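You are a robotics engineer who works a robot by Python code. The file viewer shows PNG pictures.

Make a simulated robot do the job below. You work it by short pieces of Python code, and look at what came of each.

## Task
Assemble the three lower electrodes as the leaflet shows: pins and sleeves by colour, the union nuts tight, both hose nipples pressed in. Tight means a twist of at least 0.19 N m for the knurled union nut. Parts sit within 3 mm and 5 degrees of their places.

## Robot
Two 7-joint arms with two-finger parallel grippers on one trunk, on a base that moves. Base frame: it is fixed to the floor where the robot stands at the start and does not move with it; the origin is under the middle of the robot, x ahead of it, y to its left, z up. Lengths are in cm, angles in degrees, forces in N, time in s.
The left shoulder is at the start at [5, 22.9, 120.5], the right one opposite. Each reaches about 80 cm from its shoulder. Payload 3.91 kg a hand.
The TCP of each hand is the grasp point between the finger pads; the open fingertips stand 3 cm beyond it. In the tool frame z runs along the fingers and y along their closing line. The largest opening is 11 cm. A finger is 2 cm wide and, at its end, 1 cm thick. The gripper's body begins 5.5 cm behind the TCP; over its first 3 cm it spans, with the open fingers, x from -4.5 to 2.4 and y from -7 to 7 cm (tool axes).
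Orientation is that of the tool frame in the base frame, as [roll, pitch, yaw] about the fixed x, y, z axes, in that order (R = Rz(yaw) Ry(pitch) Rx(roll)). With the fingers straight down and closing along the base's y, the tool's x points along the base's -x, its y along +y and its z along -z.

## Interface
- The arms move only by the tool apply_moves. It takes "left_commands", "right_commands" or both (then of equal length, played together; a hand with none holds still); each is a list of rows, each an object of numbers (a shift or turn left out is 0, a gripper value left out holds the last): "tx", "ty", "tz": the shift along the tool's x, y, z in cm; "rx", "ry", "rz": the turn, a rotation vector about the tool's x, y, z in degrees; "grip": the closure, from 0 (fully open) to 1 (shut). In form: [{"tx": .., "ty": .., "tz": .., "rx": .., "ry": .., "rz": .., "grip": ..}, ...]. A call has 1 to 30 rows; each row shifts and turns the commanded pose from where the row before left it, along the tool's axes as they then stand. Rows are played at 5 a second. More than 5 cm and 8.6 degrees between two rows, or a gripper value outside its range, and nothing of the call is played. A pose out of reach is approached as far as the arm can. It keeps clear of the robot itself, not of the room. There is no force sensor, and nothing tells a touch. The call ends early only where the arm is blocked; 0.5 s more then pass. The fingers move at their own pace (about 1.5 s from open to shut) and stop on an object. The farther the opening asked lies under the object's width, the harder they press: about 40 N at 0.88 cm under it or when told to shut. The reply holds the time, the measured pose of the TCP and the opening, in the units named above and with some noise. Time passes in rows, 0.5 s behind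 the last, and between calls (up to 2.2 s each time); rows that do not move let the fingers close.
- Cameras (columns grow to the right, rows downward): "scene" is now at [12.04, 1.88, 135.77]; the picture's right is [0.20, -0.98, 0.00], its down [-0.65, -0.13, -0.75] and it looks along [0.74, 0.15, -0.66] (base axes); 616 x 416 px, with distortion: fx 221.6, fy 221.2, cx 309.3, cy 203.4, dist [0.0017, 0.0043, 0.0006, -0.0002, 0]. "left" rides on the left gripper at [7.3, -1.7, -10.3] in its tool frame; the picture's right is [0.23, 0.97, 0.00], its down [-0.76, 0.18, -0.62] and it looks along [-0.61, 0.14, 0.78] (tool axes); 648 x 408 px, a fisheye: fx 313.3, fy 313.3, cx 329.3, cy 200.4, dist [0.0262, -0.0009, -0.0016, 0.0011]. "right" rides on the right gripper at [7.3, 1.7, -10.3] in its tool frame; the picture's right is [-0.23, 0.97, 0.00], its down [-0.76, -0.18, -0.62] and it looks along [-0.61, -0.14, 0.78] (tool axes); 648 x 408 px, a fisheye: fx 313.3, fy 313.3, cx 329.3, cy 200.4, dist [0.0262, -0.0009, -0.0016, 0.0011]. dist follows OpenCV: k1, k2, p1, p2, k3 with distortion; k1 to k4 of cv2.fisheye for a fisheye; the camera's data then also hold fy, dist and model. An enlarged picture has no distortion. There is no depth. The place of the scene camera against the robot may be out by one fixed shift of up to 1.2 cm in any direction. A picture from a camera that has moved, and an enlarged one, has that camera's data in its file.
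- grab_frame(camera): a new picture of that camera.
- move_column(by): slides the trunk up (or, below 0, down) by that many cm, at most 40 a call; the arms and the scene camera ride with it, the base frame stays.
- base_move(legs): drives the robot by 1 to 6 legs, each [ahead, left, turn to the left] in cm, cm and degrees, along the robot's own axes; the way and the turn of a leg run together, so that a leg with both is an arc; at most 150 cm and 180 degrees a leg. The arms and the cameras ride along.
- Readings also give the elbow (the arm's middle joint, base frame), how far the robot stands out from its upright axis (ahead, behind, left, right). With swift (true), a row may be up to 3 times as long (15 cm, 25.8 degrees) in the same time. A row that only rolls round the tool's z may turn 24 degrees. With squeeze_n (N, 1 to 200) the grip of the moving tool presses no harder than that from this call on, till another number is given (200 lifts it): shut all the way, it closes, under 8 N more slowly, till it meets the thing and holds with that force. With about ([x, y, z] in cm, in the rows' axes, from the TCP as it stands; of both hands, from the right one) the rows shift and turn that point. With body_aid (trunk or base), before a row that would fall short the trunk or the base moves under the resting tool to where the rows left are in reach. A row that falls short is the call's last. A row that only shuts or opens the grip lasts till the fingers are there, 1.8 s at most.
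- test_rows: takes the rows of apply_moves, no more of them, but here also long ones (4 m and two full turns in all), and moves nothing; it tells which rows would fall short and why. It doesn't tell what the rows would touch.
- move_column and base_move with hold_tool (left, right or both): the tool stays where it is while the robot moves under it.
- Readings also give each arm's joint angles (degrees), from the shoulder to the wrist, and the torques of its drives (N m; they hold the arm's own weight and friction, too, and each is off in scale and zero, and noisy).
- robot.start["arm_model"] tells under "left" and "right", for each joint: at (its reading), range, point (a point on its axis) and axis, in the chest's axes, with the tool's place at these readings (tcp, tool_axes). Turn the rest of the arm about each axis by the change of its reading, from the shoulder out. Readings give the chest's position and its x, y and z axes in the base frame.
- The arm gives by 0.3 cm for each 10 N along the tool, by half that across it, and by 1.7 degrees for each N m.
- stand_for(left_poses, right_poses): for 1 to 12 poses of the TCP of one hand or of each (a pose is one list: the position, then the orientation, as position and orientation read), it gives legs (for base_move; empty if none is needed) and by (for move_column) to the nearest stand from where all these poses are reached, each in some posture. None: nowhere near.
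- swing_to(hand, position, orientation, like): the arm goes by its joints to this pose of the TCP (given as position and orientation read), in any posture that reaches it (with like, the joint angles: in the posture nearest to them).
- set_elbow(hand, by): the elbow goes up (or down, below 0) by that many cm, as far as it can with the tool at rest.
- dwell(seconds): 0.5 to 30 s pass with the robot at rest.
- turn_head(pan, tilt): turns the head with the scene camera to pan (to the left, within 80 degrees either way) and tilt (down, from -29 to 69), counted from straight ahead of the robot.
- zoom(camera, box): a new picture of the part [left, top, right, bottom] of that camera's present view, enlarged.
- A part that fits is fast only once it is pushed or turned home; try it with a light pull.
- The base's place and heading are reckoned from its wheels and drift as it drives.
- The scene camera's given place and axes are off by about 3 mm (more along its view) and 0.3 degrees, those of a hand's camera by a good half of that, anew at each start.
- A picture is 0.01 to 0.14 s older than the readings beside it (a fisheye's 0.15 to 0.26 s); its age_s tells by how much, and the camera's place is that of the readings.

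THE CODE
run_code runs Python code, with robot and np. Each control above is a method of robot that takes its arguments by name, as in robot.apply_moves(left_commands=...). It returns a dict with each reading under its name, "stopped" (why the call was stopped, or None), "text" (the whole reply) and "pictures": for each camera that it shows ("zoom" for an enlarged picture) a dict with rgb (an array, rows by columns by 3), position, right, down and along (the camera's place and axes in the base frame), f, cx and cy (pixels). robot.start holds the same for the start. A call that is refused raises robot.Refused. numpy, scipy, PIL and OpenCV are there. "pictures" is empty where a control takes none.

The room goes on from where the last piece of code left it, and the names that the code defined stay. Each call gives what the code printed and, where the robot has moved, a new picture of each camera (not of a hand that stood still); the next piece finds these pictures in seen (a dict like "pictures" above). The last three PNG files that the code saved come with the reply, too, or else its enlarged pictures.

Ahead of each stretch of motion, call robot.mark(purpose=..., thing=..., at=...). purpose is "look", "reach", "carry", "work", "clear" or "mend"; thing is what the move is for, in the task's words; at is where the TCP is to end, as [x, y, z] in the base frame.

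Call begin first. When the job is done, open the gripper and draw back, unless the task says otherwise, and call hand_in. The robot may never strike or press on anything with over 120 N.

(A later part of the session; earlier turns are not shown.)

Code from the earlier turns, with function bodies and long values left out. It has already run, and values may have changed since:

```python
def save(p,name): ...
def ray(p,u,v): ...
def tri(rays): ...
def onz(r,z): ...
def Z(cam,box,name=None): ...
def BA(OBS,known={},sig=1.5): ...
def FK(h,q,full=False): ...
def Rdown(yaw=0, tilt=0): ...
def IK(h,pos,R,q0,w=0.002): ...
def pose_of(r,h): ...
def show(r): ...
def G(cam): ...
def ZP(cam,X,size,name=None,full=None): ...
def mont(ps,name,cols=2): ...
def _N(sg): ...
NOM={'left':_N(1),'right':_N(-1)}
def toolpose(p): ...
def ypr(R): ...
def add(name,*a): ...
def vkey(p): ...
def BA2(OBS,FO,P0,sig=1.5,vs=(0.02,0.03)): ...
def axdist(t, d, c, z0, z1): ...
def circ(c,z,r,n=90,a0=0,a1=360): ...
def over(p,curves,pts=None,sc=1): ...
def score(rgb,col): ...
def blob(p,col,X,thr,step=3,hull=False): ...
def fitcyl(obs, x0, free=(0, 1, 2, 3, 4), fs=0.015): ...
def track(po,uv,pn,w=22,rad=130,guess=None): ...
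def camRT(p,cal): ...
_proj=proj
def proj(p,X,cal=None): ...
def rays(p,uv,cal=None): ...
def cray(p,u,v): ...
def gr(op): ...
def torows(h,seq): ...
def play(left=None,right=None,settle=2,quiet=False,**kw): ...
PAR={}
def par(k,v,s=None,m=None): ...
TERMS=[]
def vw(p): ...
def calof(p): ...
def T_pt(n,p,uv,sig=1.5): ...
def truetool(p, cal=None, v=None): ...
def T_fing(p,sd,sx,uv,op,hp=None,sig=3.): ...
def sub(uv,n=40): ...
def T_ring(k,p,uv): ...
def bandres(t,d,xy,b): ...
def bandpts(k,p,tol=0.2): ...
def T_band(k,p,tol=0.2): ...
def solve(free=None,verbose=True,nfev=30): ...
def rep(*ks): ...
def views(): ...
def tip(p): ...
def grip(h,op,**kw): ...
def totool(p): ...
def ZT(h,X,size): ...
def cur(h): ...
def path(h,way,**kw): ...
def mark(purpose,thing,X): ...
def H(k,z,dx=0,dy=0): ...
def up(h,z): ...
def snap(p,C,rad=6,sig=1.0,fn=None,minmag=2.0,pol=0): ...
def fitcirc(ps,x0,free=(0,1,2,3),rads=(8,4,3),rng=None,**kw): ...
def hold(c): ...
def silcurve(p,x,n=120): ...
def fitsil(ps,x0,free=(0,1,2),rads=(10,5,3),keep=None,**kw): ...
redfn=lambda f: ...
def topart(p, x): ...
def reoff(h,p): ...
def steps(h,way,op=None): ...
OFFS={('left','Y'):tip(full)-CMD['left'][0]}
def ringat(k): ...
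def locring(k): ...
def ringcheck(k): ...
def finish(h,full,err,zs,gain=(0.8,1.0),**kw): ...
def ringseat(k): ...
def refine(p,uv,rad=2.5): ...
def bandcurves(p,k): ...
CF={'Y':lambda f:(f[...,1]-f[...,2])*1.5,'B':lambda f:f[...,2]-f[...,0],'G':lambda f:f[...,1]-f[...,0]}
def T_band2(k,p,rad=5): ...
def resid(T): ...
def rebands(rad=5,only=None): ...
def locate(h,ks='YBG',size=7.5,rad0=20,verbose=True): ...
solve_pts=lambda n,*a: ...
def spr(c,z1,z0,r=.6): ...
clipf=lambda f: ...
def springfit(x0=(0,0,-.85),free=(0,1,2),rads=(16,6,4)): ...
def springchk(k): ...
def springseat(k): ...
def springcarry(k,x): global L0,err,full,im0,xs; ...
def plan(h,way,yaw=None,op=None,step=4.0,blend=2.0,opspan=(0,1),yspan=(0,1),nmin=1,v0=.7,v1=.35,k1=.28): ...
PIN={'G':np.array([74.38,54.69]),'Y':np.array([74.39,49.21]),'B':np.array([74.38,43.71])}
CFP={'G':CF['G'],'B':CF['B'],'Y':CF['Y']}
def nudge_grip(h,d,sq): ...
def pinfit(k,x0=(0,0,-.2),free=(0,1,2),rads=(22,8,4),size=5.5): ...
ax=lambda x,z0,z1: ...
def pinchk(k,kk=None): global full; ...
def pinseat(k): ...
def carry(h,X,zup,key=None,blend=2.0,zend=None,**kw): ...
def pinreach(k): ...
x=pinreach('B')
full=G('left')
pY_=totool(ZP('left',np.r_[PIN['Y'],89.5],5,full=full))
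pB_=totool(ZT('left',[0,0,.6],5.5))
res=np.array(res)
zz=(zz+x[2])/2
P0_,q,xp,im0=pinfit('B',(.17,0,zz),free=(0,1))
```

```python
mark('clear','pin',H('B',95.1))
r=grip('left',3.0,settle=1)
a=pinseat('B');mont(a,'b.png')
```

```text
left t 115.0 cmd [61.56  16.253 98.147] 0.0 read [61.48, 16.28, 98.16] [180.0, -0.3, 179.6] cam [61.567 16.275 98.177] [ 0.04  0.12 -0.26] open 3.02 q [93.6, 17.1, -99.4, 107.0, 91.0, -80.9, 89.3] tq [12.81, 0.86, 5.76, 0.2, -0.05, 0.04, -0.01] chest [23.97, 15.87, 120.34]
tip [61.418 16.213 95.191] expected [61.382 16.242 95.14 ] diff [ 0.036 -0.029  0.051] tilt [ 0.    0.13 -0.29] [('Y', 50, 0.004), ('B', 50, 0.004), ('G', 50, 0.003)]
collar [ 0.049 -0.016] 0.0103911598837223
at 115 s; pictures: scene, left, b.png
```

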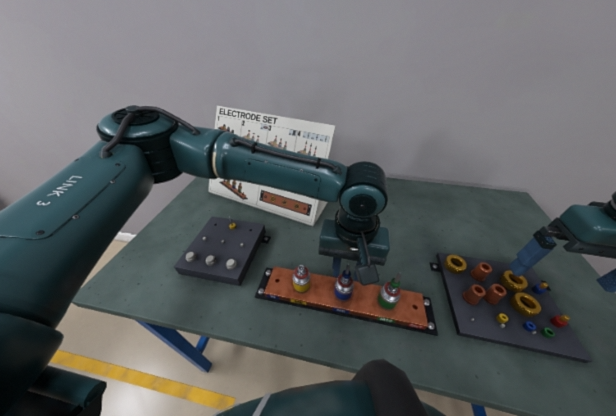

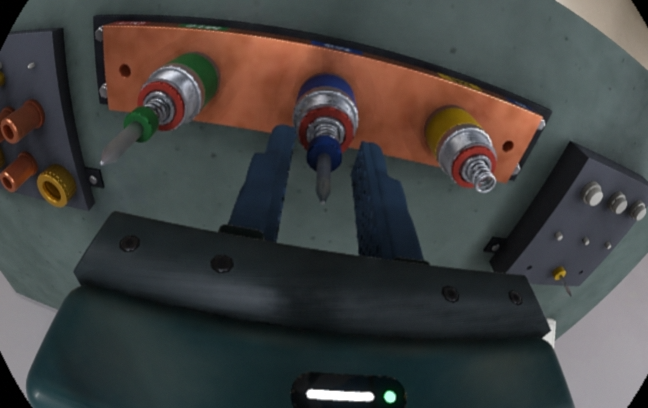

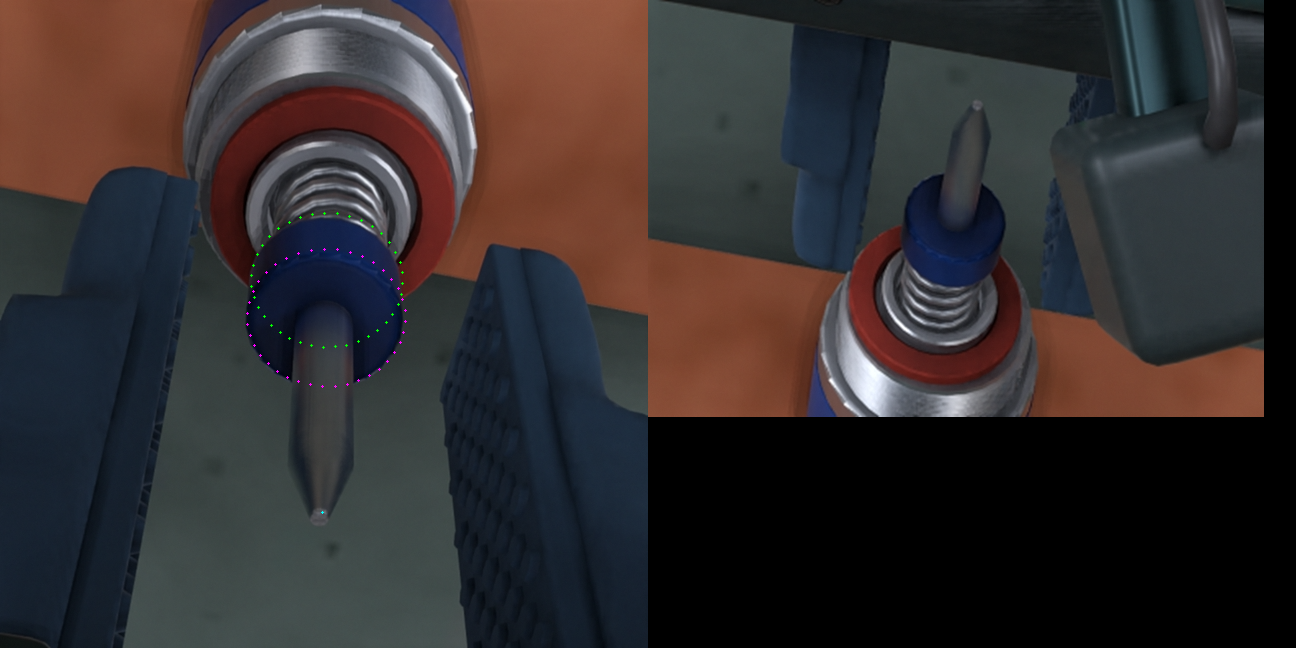

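```python
OFFS['left','pin']=OFFS['left','pin']+[-.05,0,-.02]
x=pinreach('Y')
full=G('left');v=vw(full)
pp=[ZP('left',PAR[k],3,full=full) for k in ('peg1','peg2','peg3','tab')]
mont([over(p,[PAR[k]]) for p,k in zip(pp,('peg1','peg2','peg3','tab'))],'b.png',2)
```

```text
left t 119.5 cmd [74.52 49.34 91.64] 0.0 read [74.43, 49.3, 91.56] [180.0, -0.3, 179.6] cam [74.583 49.231 91.648] [-0.11  0.15 -0.31] open 3.02 q [86.2, 54.0, -102.5, 84.9, 89.2, -74.3, 31.0] tq [12.92, 1.32, 5.52, 0.49, -0.09, 0.02, 0.02] chest [24.13, 15.76, 120.37]
collar in hand [-0.141 -0.018 -0.212  0.825  0.853] 0.0027 110
at 120 s; pictures: scene, left, a.png, b.png
```

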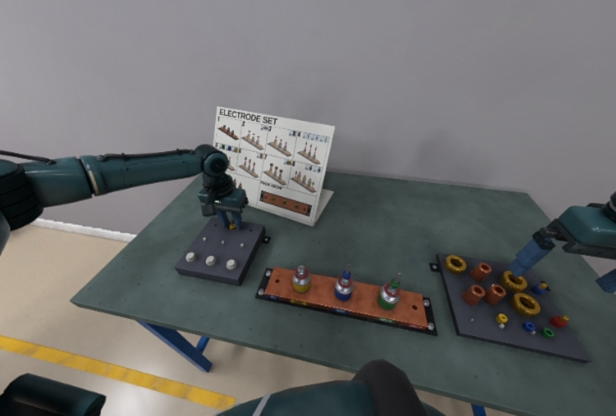

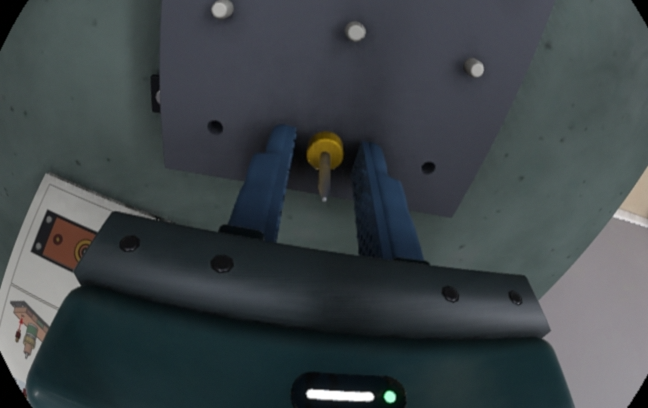

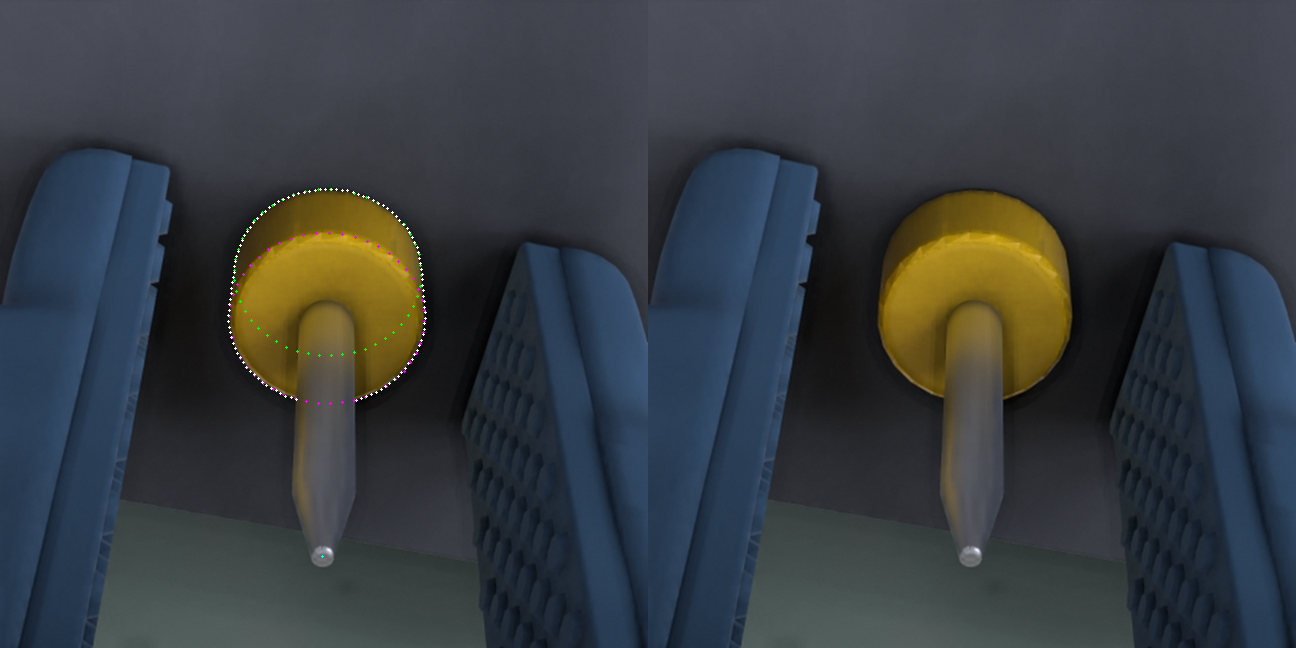

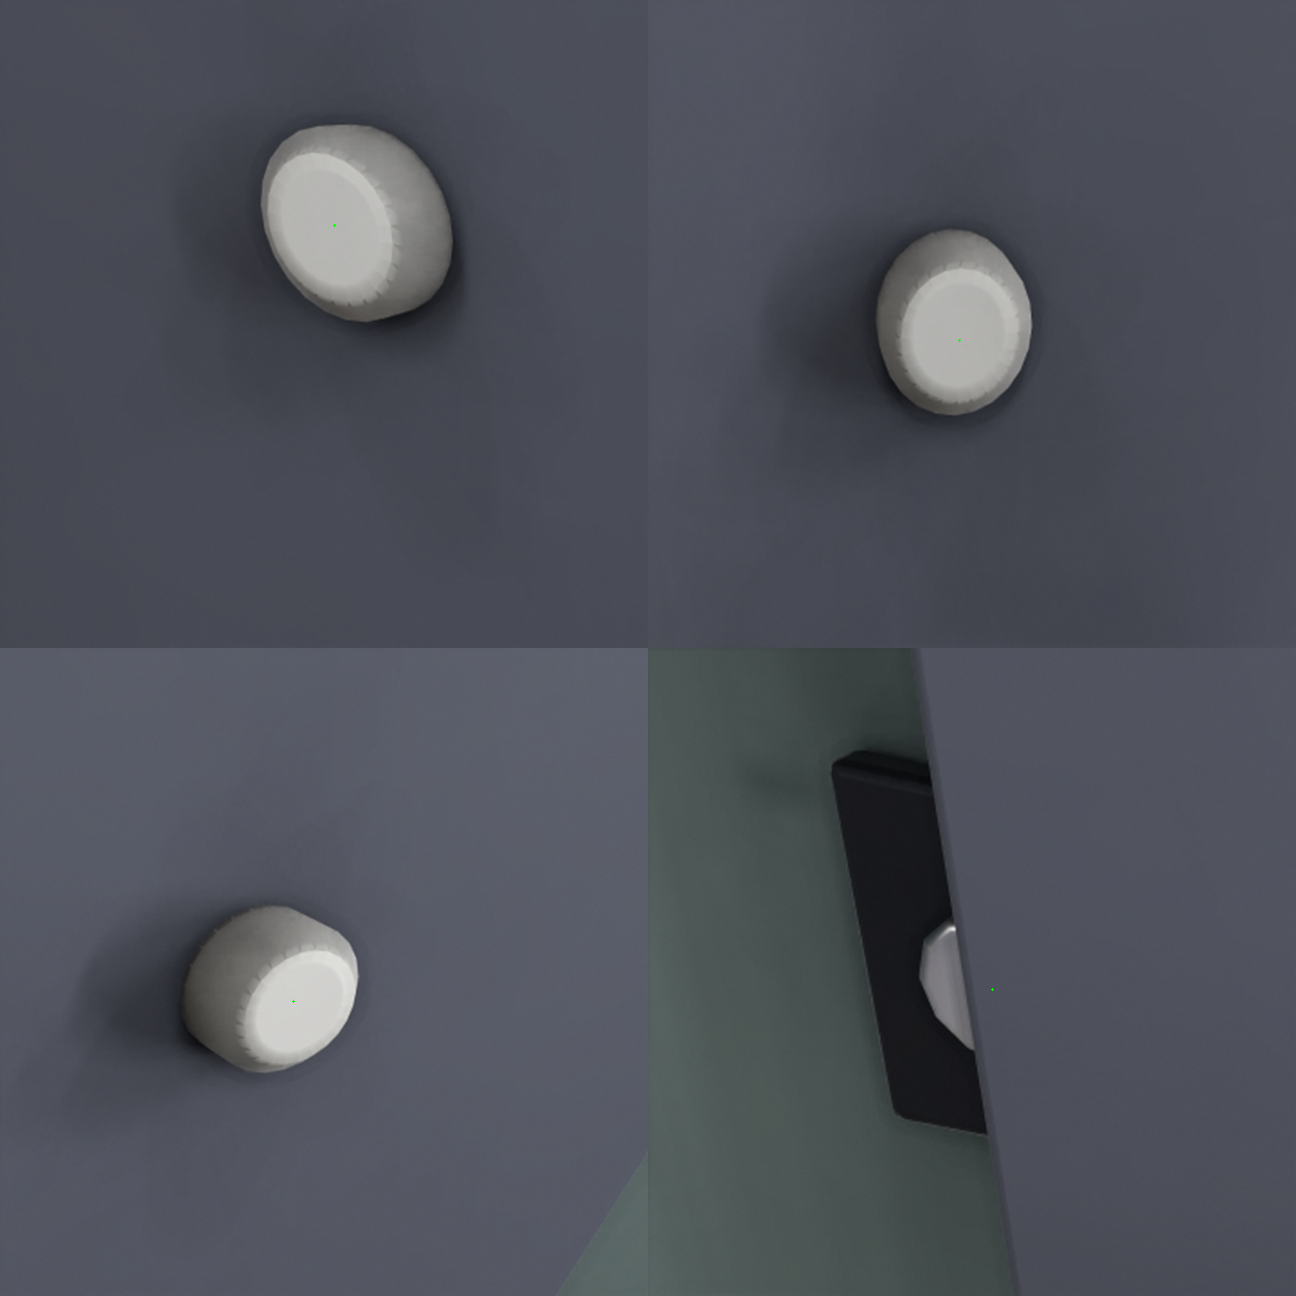

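```python
nudge_grip('left',[0,0,0],12)
P0_,q,xp,im0=pinfit('Y',(-.14,0,-.21),free=(0,1))
mark('carry','pin',H('Y',95.1))
r=play(carry('left',H('Y',98.5,-xp[0],0),94.5,'Y',blend=1.5,zend=101),settle=2)
err=pinchk('Y')
```

```text
opening 1.61
collar in hand [-0.13  -0.013 -0.21   0.825  0.853] 0.0052 87
left t 125.2 cmd [ 61.832  25.728 101.418] 0.0 read [61.76, 25.83, 101.46] [180.0, -0.3, 179.6] cam [ 61.868  25.699 101.55 ] [-0.06  0.06 -0.32] open 1.61 q [97.6, 35.4, -98.0, 117.3, 94.0, -83.9, 81.1] tq [11.64, 0.59, 5.56, -0.12, -0.05, -0.01, -0.03] chest [24.11, 15.84, 120.36]
tip [61.714 25.707 98.452] expected [61.592 25.699 98.5  ] diff [ 0.122  0.008 -0.048] tilt [-0.08  0.1  -0.3 ] [('Y', 48, 0.004), ('B', 50, 0.003), ('G', 50, 0.003)]
lower end [61.579 25.691 95.452] err [ 0.117 -0.008]
at 125 s; pictures: scene, left, a.png
```

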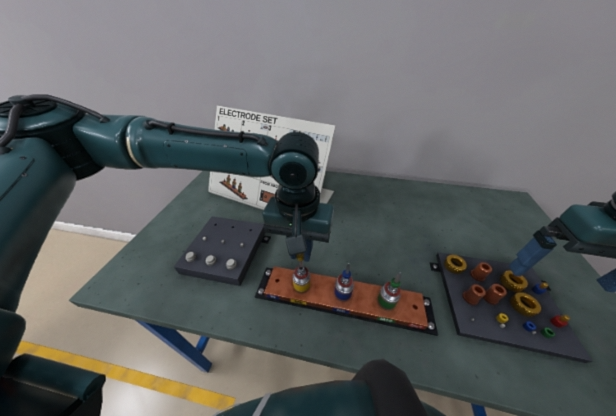

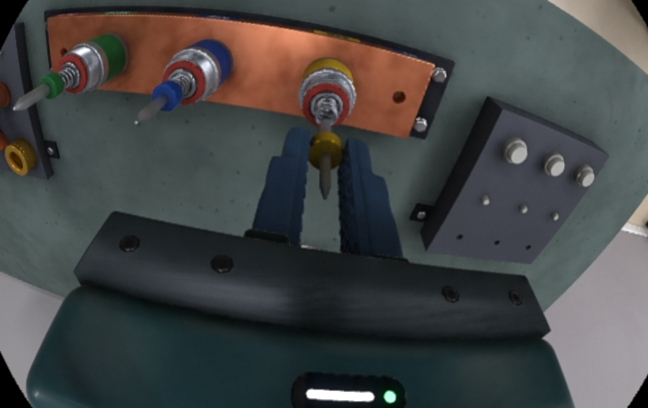

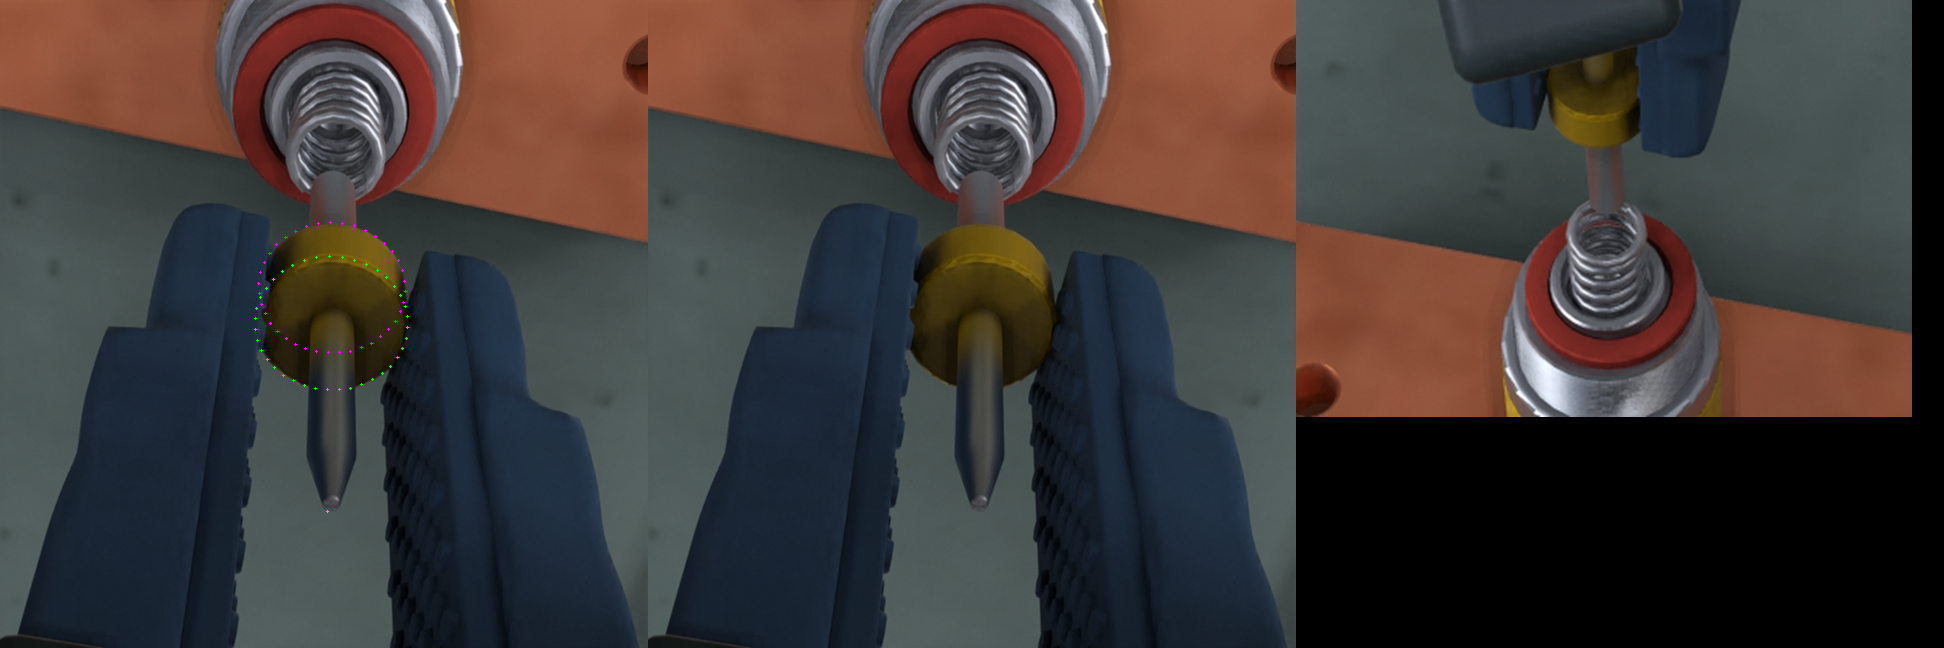

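```python
reoff('left',full)
r=play(path('left',[H('Y',97.9,.06,.025),H('Y',96.25,.06,.025)],blend=.3),settle=2)
err=pinchk('Y');print(err+[.085,-.015])
```

```text
left t 126.7 cmd [61.639 25.746 99.216] 0.0 read [61.5, 25.79, 99.15] [180.0, -0.3, 179.6] cam [61.476 25.758 99.164] [ 0.    0.13 -0.33] open 1.61 q [95.1, 35.2, -99.6, 117.6, 90.8, -82.1, 81.8] tq [12.17, -0.13, 5.46, 0.29, -0.06, 0.0, -0.02] chest [24.11, 15.84, 120.36]
tip [61.534 25.713 96.222] expected [61.522 25.724 96.25 ] diff [ 0.012 -0.011 -0.028] tilt [-0.07  0.09 -0.28] [('Y', 49, 0.003), ('B', 50, 0.003), ('G', 50, 0.003)]
lower end [61.4   25.697 93.222] err [-0.062 -0.002]
[ 0.023 -0.017]
at 127 s; pictures: scene, left, a.png
```

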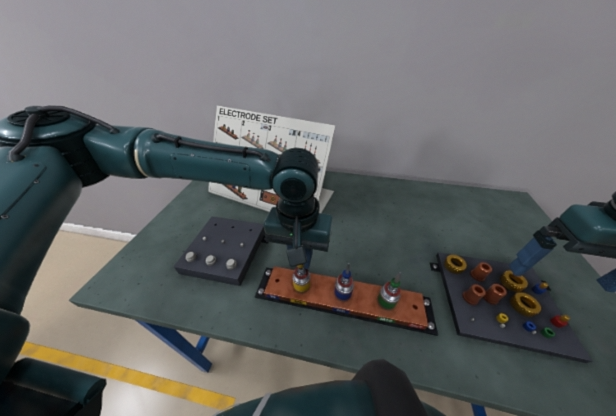

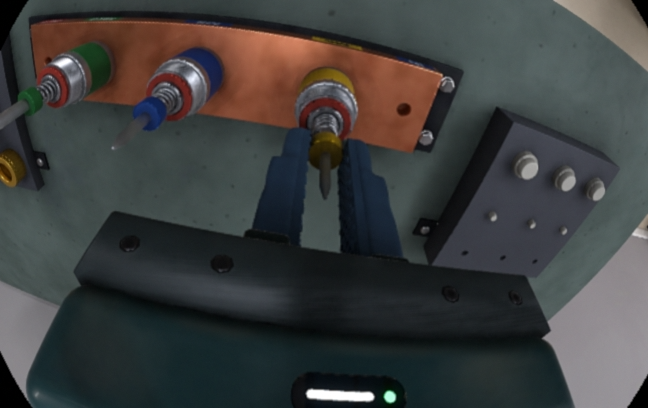

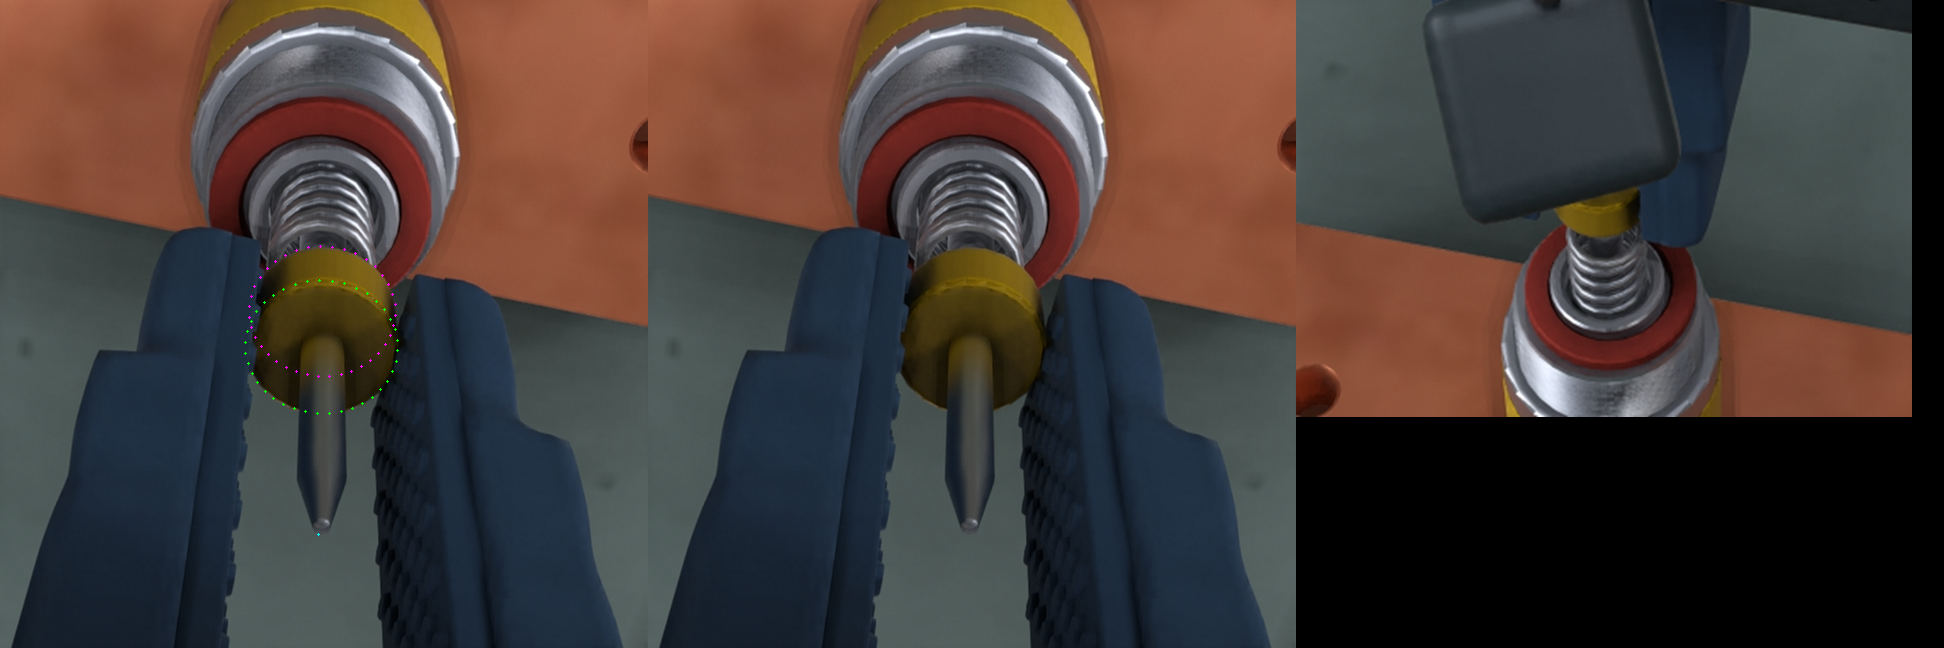

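```python
reoff('left',full);c=cur('left')
r=play(steps('left',[[c[0]+dx,c[1]+.01,z] for dx,z in ((0,96.05),(0,95.85),(0.01,95.6),(.03,95.35),(.04,95.14))]))
err=pinchk('Y')
```

```text
left t 128.2 cmd [61.679 25.756 98.134] 0.0 read [61.61, 25.73, 98.05] [180.0, -0.3, 179.6] cam [61.565 25.631 98.057] [-0.08  0.08 -0.36] open 1.61 q [93.9, 35.1, -100.4, 117.4, 89.2, -81.3, 81.8] tq [12.63, 0.64, 5.56, 0.63, 0.01, -0.08, -0.02] chest [24.11, 15.84, 120.36]
tip [61.577 25.728 95.148] expected [61.574 25.723 95.14 ] diff [0.003 0.005 0.008] tilt [-0.11  0.07 -0.29] [('Y', 50, 0.003), ('B', 50, 0.003), ('G', 50, 0.003)]
lower end [61.444 25.71  92.148] err [-0.018  0.011]
at 128 s; pictures: scene, left, a.png
```

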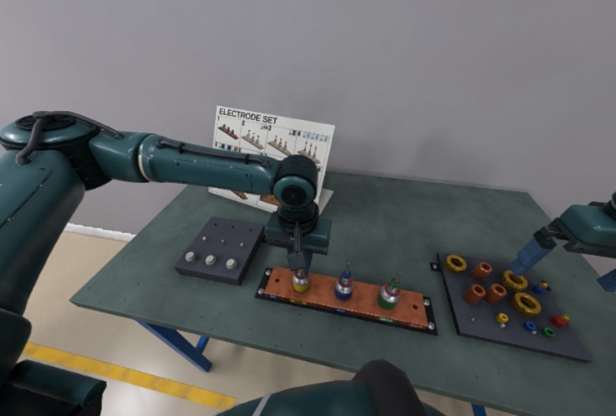

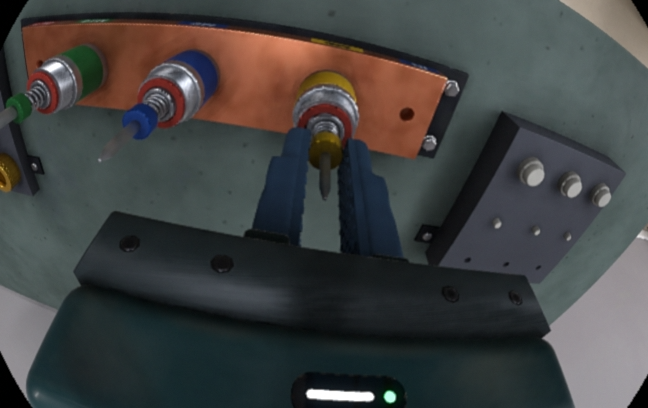

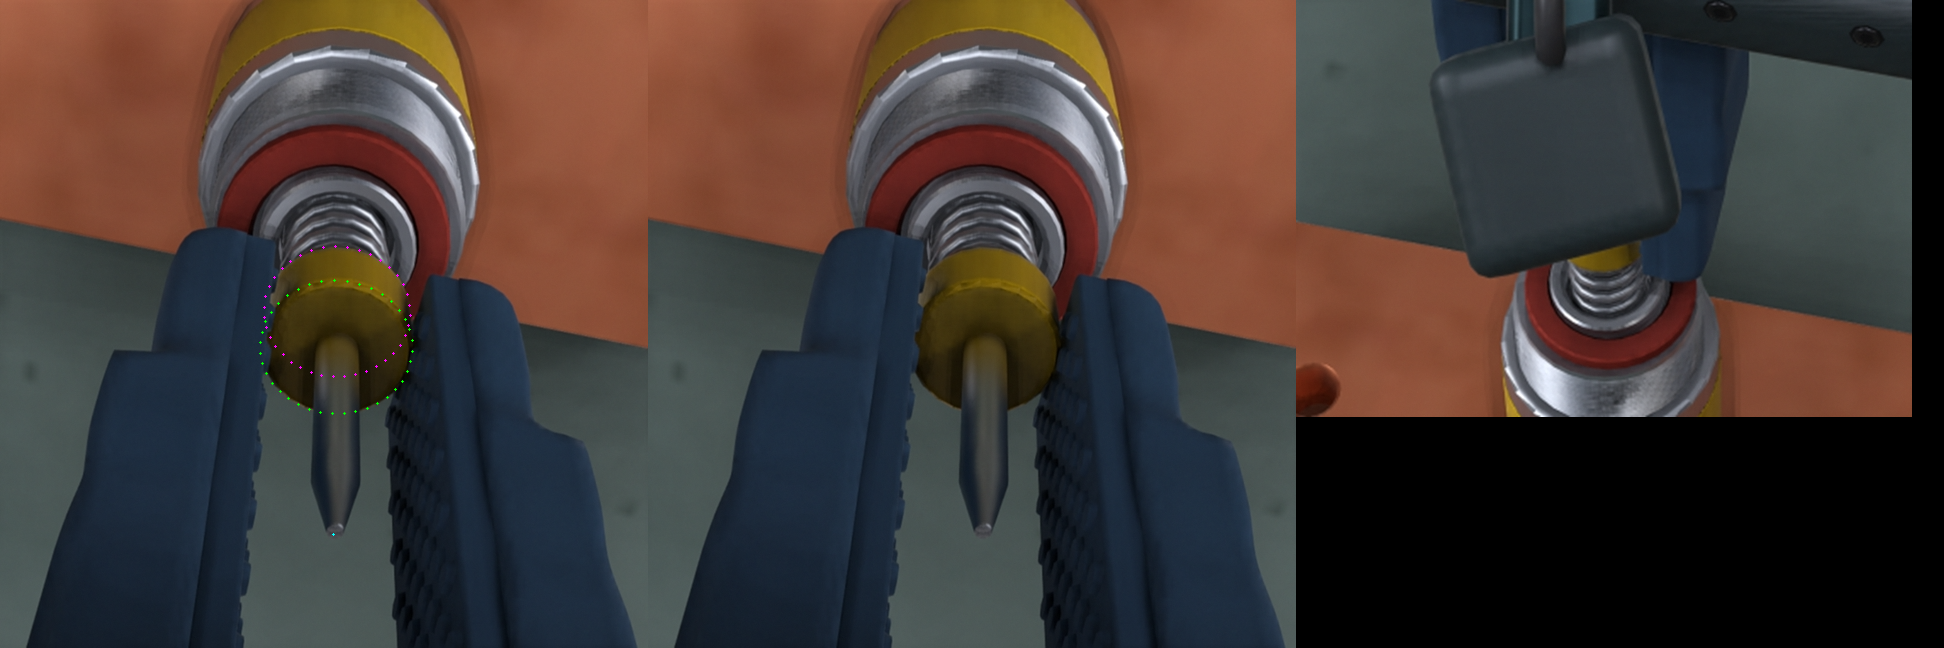

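```python
mark('clear','pin',H('Y',95.1))
r=grip('left',3.0,settle=1)
a=pinseat('Y');mont(a,'b.png')
def fakecam(h,tcp,yaw):
    p=dict(G(h));Rn,tn=NOM[h];R=Rdown(yaw)@Rn;p.update(position=np.array(tcp)+Rdown(yaw)@tn,right=R[:,0],down=R[:,1],along=R[:,2]);return p
for tcp,yaw in (([62,50,105],0),([62,50,105],-20),([62,50,105],-35),([58,50,106],-20),([58,50,108],-30),([60,48,108],-20)):
    p=fakecam('left',tcp,yaw);print(tcp,yaw,[np.round(_proj(p,H(k,z),np.zeros(6))).astype(int).tolist() for k in 'YBG' for z in (91,99)])
RD=[ZP('right',[62.3,-22.6,88],7),ZP('right',[62.9,-16.6,88],5),ZP('right',[64.5,-27.2,88],6),ZP('right',[71.4,-27.2,88],6),ZP('right',[67,-14,89],10),ZP('right',[66.7,-22.1,88],7)]
mont(RD,'a.png',3)
```

```text
left t 129.0 cmd [61.679 25.756 98.134] 0.0 read [61.61, 25.72, 98.07] [180.0, -0.3, 179.6] cam [61.567 25.622 98.078] [-0.07  0.08 -0.36] open 2.99 q [93.9, 35.1, -100.4, 117.4, 89.2, -81.3, 81.8] tq [11.83, 0.48, 5.52, 0.25, -0.07, 0.03, -0.02] chest [24.11, 15.84, 120.36]
tip [61.572 25.728 95.116] expected [61.574 25.723 95.14 ] diff [-0.002  0.005 -0.024] tilt [-0.08  0.07 -0.3 ] [('Y', 50, 0.003), ('B', 50, 0.003), ('G', 50, 0.003)]
collar [-0.025  0.02 ] 0.0032815656026657924
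[62, 50, 105] 0 [[70, 45], [6, 76], [10, 47], [-50, 76], [-33, 50], [-87, 77]]
[62, 50, 105] -20 [[90, 126], [40, 170], [39, 144], [-6, 184], [4, 157], [-36, 194]]
[62, 50, 105] -35 [[119, 176], [80, 226], [78, 201], [43, 247], [49, 221], [19, 261]]
[58, 50, 106] -20 [[110, 154], [68, 200], [59, 167], [20, 209], [22, 177], [-13, 215]]
[58, 50, 108] -30 [[140, 174], [106, 219], [94, 193], [62, 235], [60, 209], [31, 246]]
[60, 48, 108] -20 [[125, 126], [83, 167], [71, 142], [30, 180], [31, 155], [-6, 191]]
at 129 s; pictures: scene, left, b.png, a.png
```

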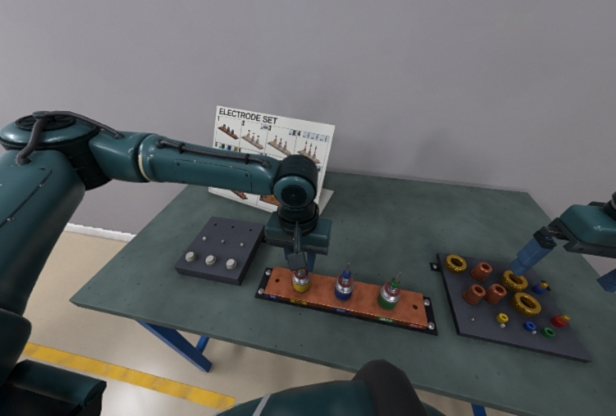

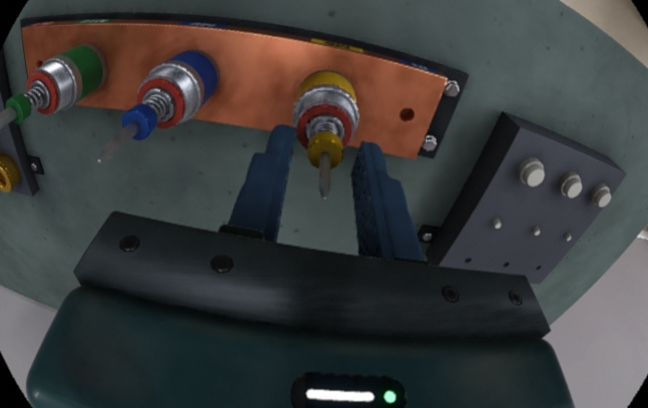

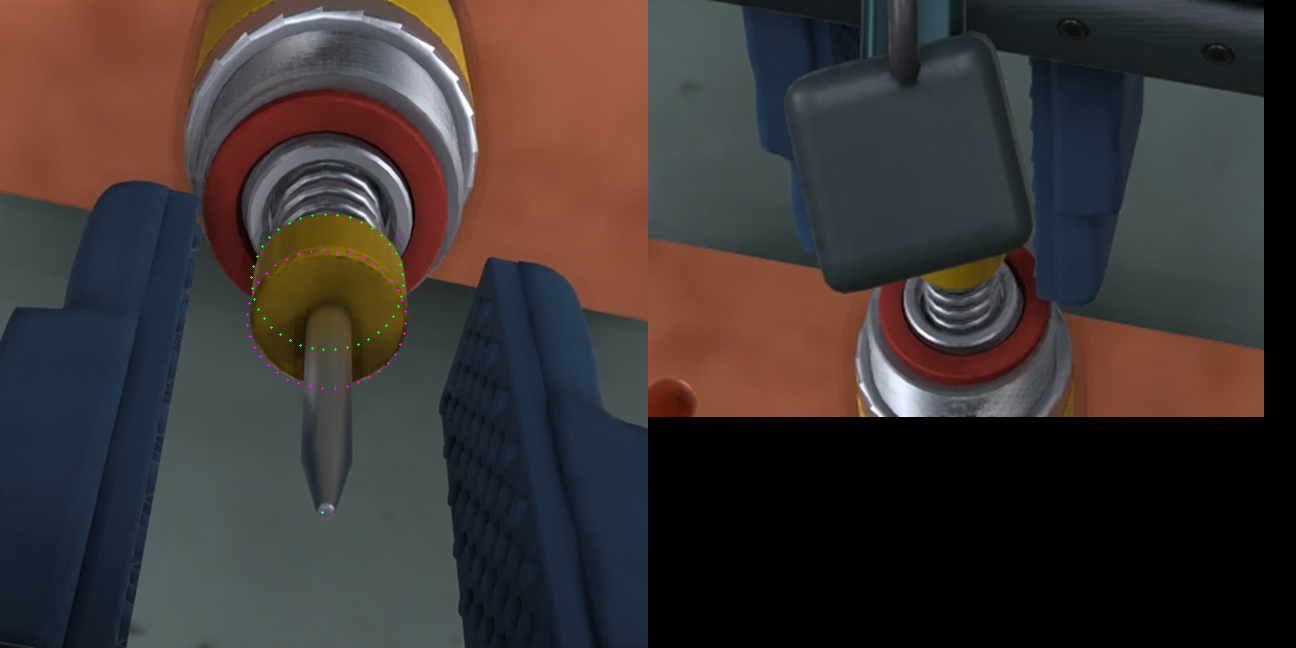

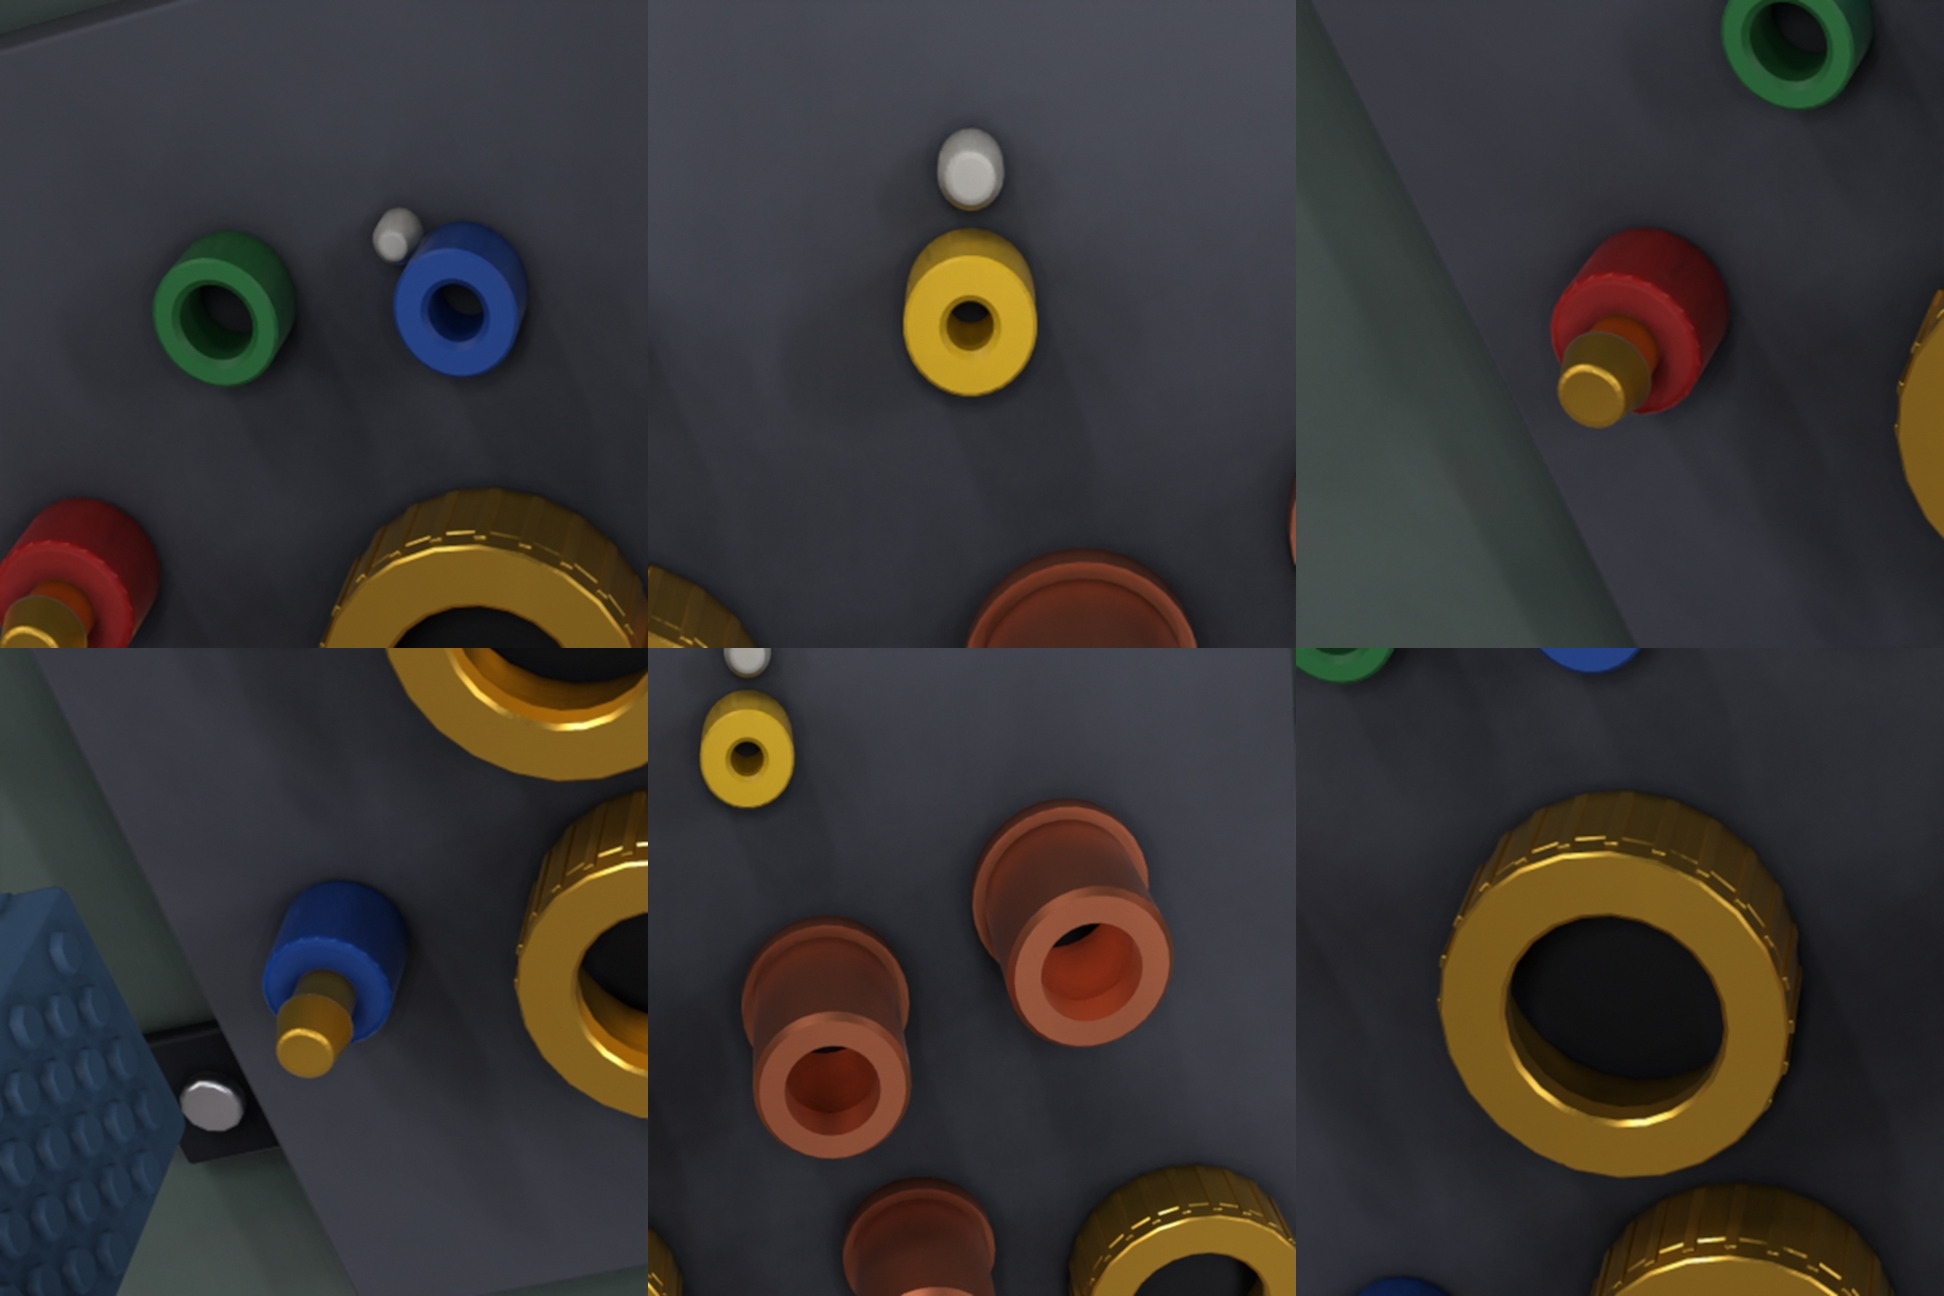

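```python
def locscene():
    full=G('scene');v=vw(full)
    if not any(T[0][1]==v and T[2][0]=='band' for T in TERMS if len(T[0])>1):
        for k in 'YBG':
            T=T_band2(k,ZP('scene',H(k,90),8,full=full),8)
            if T: TERMS.append(T)
        solve([v],verbose=False);rebands(3,v);solve([v],verbose=False)
    return full
fs=locscene();rep(vkey(fs))
fr,ims=locate('right',ks='GB');rep(vkey(fr))
SE=[ZP('scene',[62.3,-22.6,87.5],9),ZP('scene',[62.9,-16.6,87.5],7),ZP('scene',[64.5,-27.2,88],8),ZP('scene',[71.4,-27.2,88],8),ZP('scene',[67,-14,89],11),ZP('scene',[66.7,-22.1,88],9)]
for k,pr,ur,ps,us in (('slG',RD[0],(216,321),None,None),('slB',RD[0],(456,313),None,None),('slY',RD[1],(322,326),None,None),('nipR',RD[2],(295,398),None,None),('nipB',RD[3],(305,405),None,None),('capB',RD[4],(444,322),None,None),('capC',RD[4],(184,442),None,None),('nutC',RD[5],(319,369),None,None)): T_pt(k,pr,ur,2.)
rep('slG','slB','slY','nipR','nipB','capA','capB','capC','nutA','nutB','nutC','cFL','cFR','OUT','IN','tabL')
mont([over(p,[np.array([PAR[k] for k in ('slG','slB','slY','nipR','nipB','capA','capB','capC','nutA','nutB','nutC')])]) for p in SE],'a.png',3)
```

```text
('scene', 36.1, 17.67, 135.51) [-0.013  0.014  0.008  0.008  0.014 -0.035] +- [0.037 0.035 0.022 0.041 0.038 0.022]
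tip [ 62.898 -16.488 103.082] expected [ 62.9 -16.6 103. ] diff [-0.002  0.112  0.082] tilt [-0.04 -0.09 -0.25] [('G', 50, 0.005), ('B', 44, 0.009)]
('right', 55.59, -14.73, 116.34) [ 0.011  0.07  -0.02   0.019  0.013  0.062] +- [0.017 0.028 0.032 0.05  0.04  0.031]
slG [ 61.77  -24.008  87.73 ] +- [0.064 0.068 0.118]
slB [ 62.369 -21.141  87.785] +- [0.063 0.061 0.114]
slY [ 62.948 -16.595  87.718] +- [0.058 0.046 0.107]
nipR [ 64.593 -27.276  89.477] +- [0.074 0.083 0.122]
nipB [ 71.519 -27.16   89.539] +- [0.109 0.106 0.14 ]
capA [ 72.946 -15.448  90.566] +- [0.091 0.054 0.121]
capB [ 66.548 -11.913  90.519] +- [0.066 0.045 0.11 ]
capC [ 67.538 -16.246  90.515] +- [0.07  0.052 0.108]
nutA [ 74.562 -10.427  88.636] +- [0.096 0.047 0.128]
nutB [ 72.293 -22.3    88.701] +- [0.107 0.092 0.142]
nutC [ 66.834 -22.215  88.614] +- [0.076 0.071 0.125]
cFL [58.629 -7.762 86.456] +- [0.067 0.06  0.126]
cFR [ 58.61  -29.636  86.485] +- [0.11  0.118 0.152]
OUT [61.543  0.746 87.461] +- [0.046 0.031 0.087]
IN [61.466 31.704 87.489] +- [0.041 0.026 0.073]
tabL [74.547 -6.534 85.663] +- [0.086 0.044 0.123]
at 129 s; pictures: a.png
```

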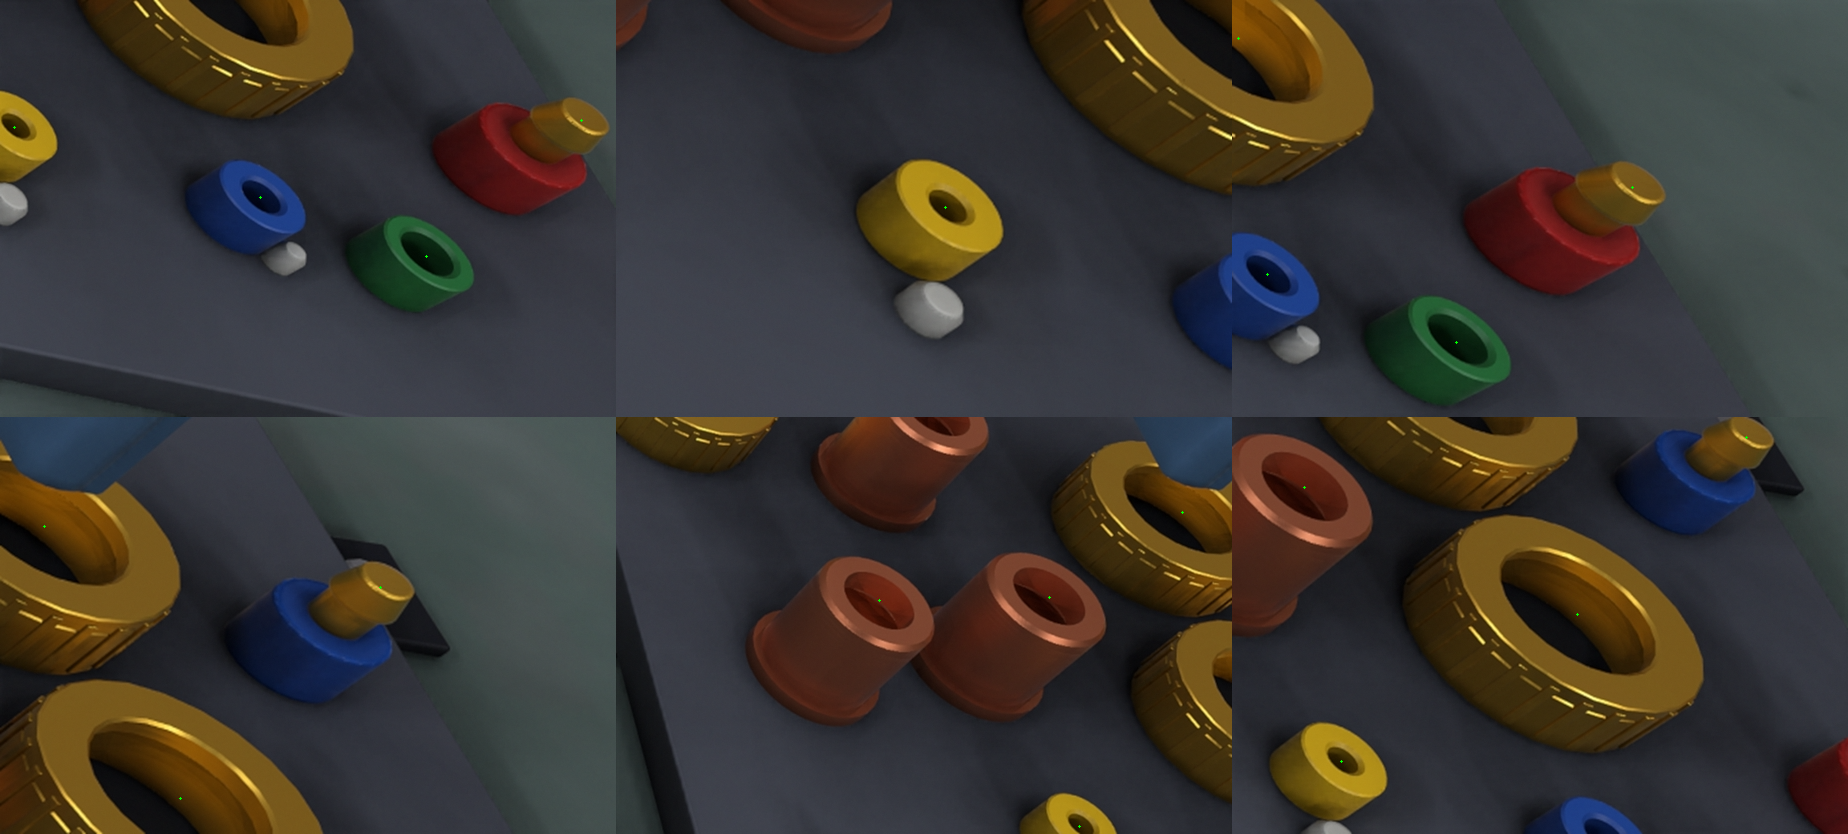

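```python
cfn={'G':lambda f:np.minimum(CF['G'](f),25),'B':lambda f:np.minimum(CF['B'](f),35),'Y':lambda f:np.minimum(CF['Y'](f),45),'R':lambda f:np.minimum(f[...,0]-f[...,2],25)}
FIT={};ims=[]
for nm,col,ps,x0 in (('slG','G',[RD[0],SE[0]],[86.5,1.2,.82]),('slB','B',[RD[0],SE[0]],[86.5,1.2,.82]),('slY','Y',[RD[1],SE[1]],[86.5,1.2,.82]),('nipR','R',[RD[2],SE[2]],[86.5,1.6,1.0]),('nipB','B',[RD[3],SE[3]],[86.5,1.6,1.0]),('nutC','R',[RD[5],SE[5]],[86.5,2.1,2.3])):
    x,e,ob=fitsil(ps,[*PAR[nm][:2],*x0],free=(0,1,2,3,4),rads=(14,6,3),fn=cfn[col],pol=-1,minmag=2);print(nm,x,round(e,4));FIT[nm]=x
    ims.append(over(ps[1],[circ(x,x[2],x[4],40),circ(x,x[2]+x[3],x[4],40)],ob[1][1]))
for nm,z,rr in (('capB',90.5,.82),('capC',90.5,.82)):
    x,e,ob=fitcirc([RD[4],SE[4]],[*PAR[nm][:2],z,rr],rads=(8,4,2));print(nm,'bore',x,e);FIT[nm]=x
x,e,ob=fitcirc([RD[4],SE[4]],[*FIT['capB'][:3],1.17],free=(3,),rads=(4,2));print('top outer',x,e)
x,e,ob=fitcirc([RD[5],SE[5]],[*FIT['nutC'][:2],88.65,1.42],free=(0,1,2,3),rads=(8,4,2));print('nut hole',x,e)
for nm,p in (('slG',RD[0]),('slB',RD[0]),('slY',RD[1])):
    f=FIT[nm];x,e,ob=fitcirc([p],[*f[:2],f[2]+f[3]-.08,{'slG':.45,'slB':.35,'slY':.28}[nm]],free=(3,),rads=(5,2));print(nm,'bore',x,e)
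c=FIT['capB']
ims+= [over(p,[circ(c,86.5,1.55,50),circ(c,86.9,1.55,50),circ(c,90.4,1.3,50)]) for p in (RD[4],SE[4])]
mont(ims,'a.png',4)
```

```text
slG [ 61.779 -24.042  86.605   1.247   0.749] 0.0096
slB [ 62.364 -21.162  86.591   1.284   0.742] 0.012
slY [ 62.939 -16.596  86.605   1.243   0.756] 0.0079
nipR [ 64.643 -27.321  86.552   1.523   0.906] 0.0049
nipB [ 71.661 -27.343  86.54    1.531   0.892] 0.0124
nutC [ 66.927 -22.274  86.641   1.985   2.171] 0.0108
capB bore [ 66.548 -11.915  90.518   0.784] 0.008069092159025237
capC bore [ 67.573 -16.26   90.509   0.782] 0.007568288079213059
top outer [ 66.548 -11.915  90.518   1.201] 0.007699255966208796
nut hole [ 66.943 -22.292  88.574   1.339] 0.010612623487380235
slG bore [ 61.779 -24.042  87.772   0.437] 0.0031431013661160634
slB bore [ 62.364 -21.162  87.796   0.326] 0.011815542810953317
slY bore [ 62.939 -16.596  87.767   0.266] 0.01103606645944602
at 129 s; pictures: none, as the robot has not moved
```

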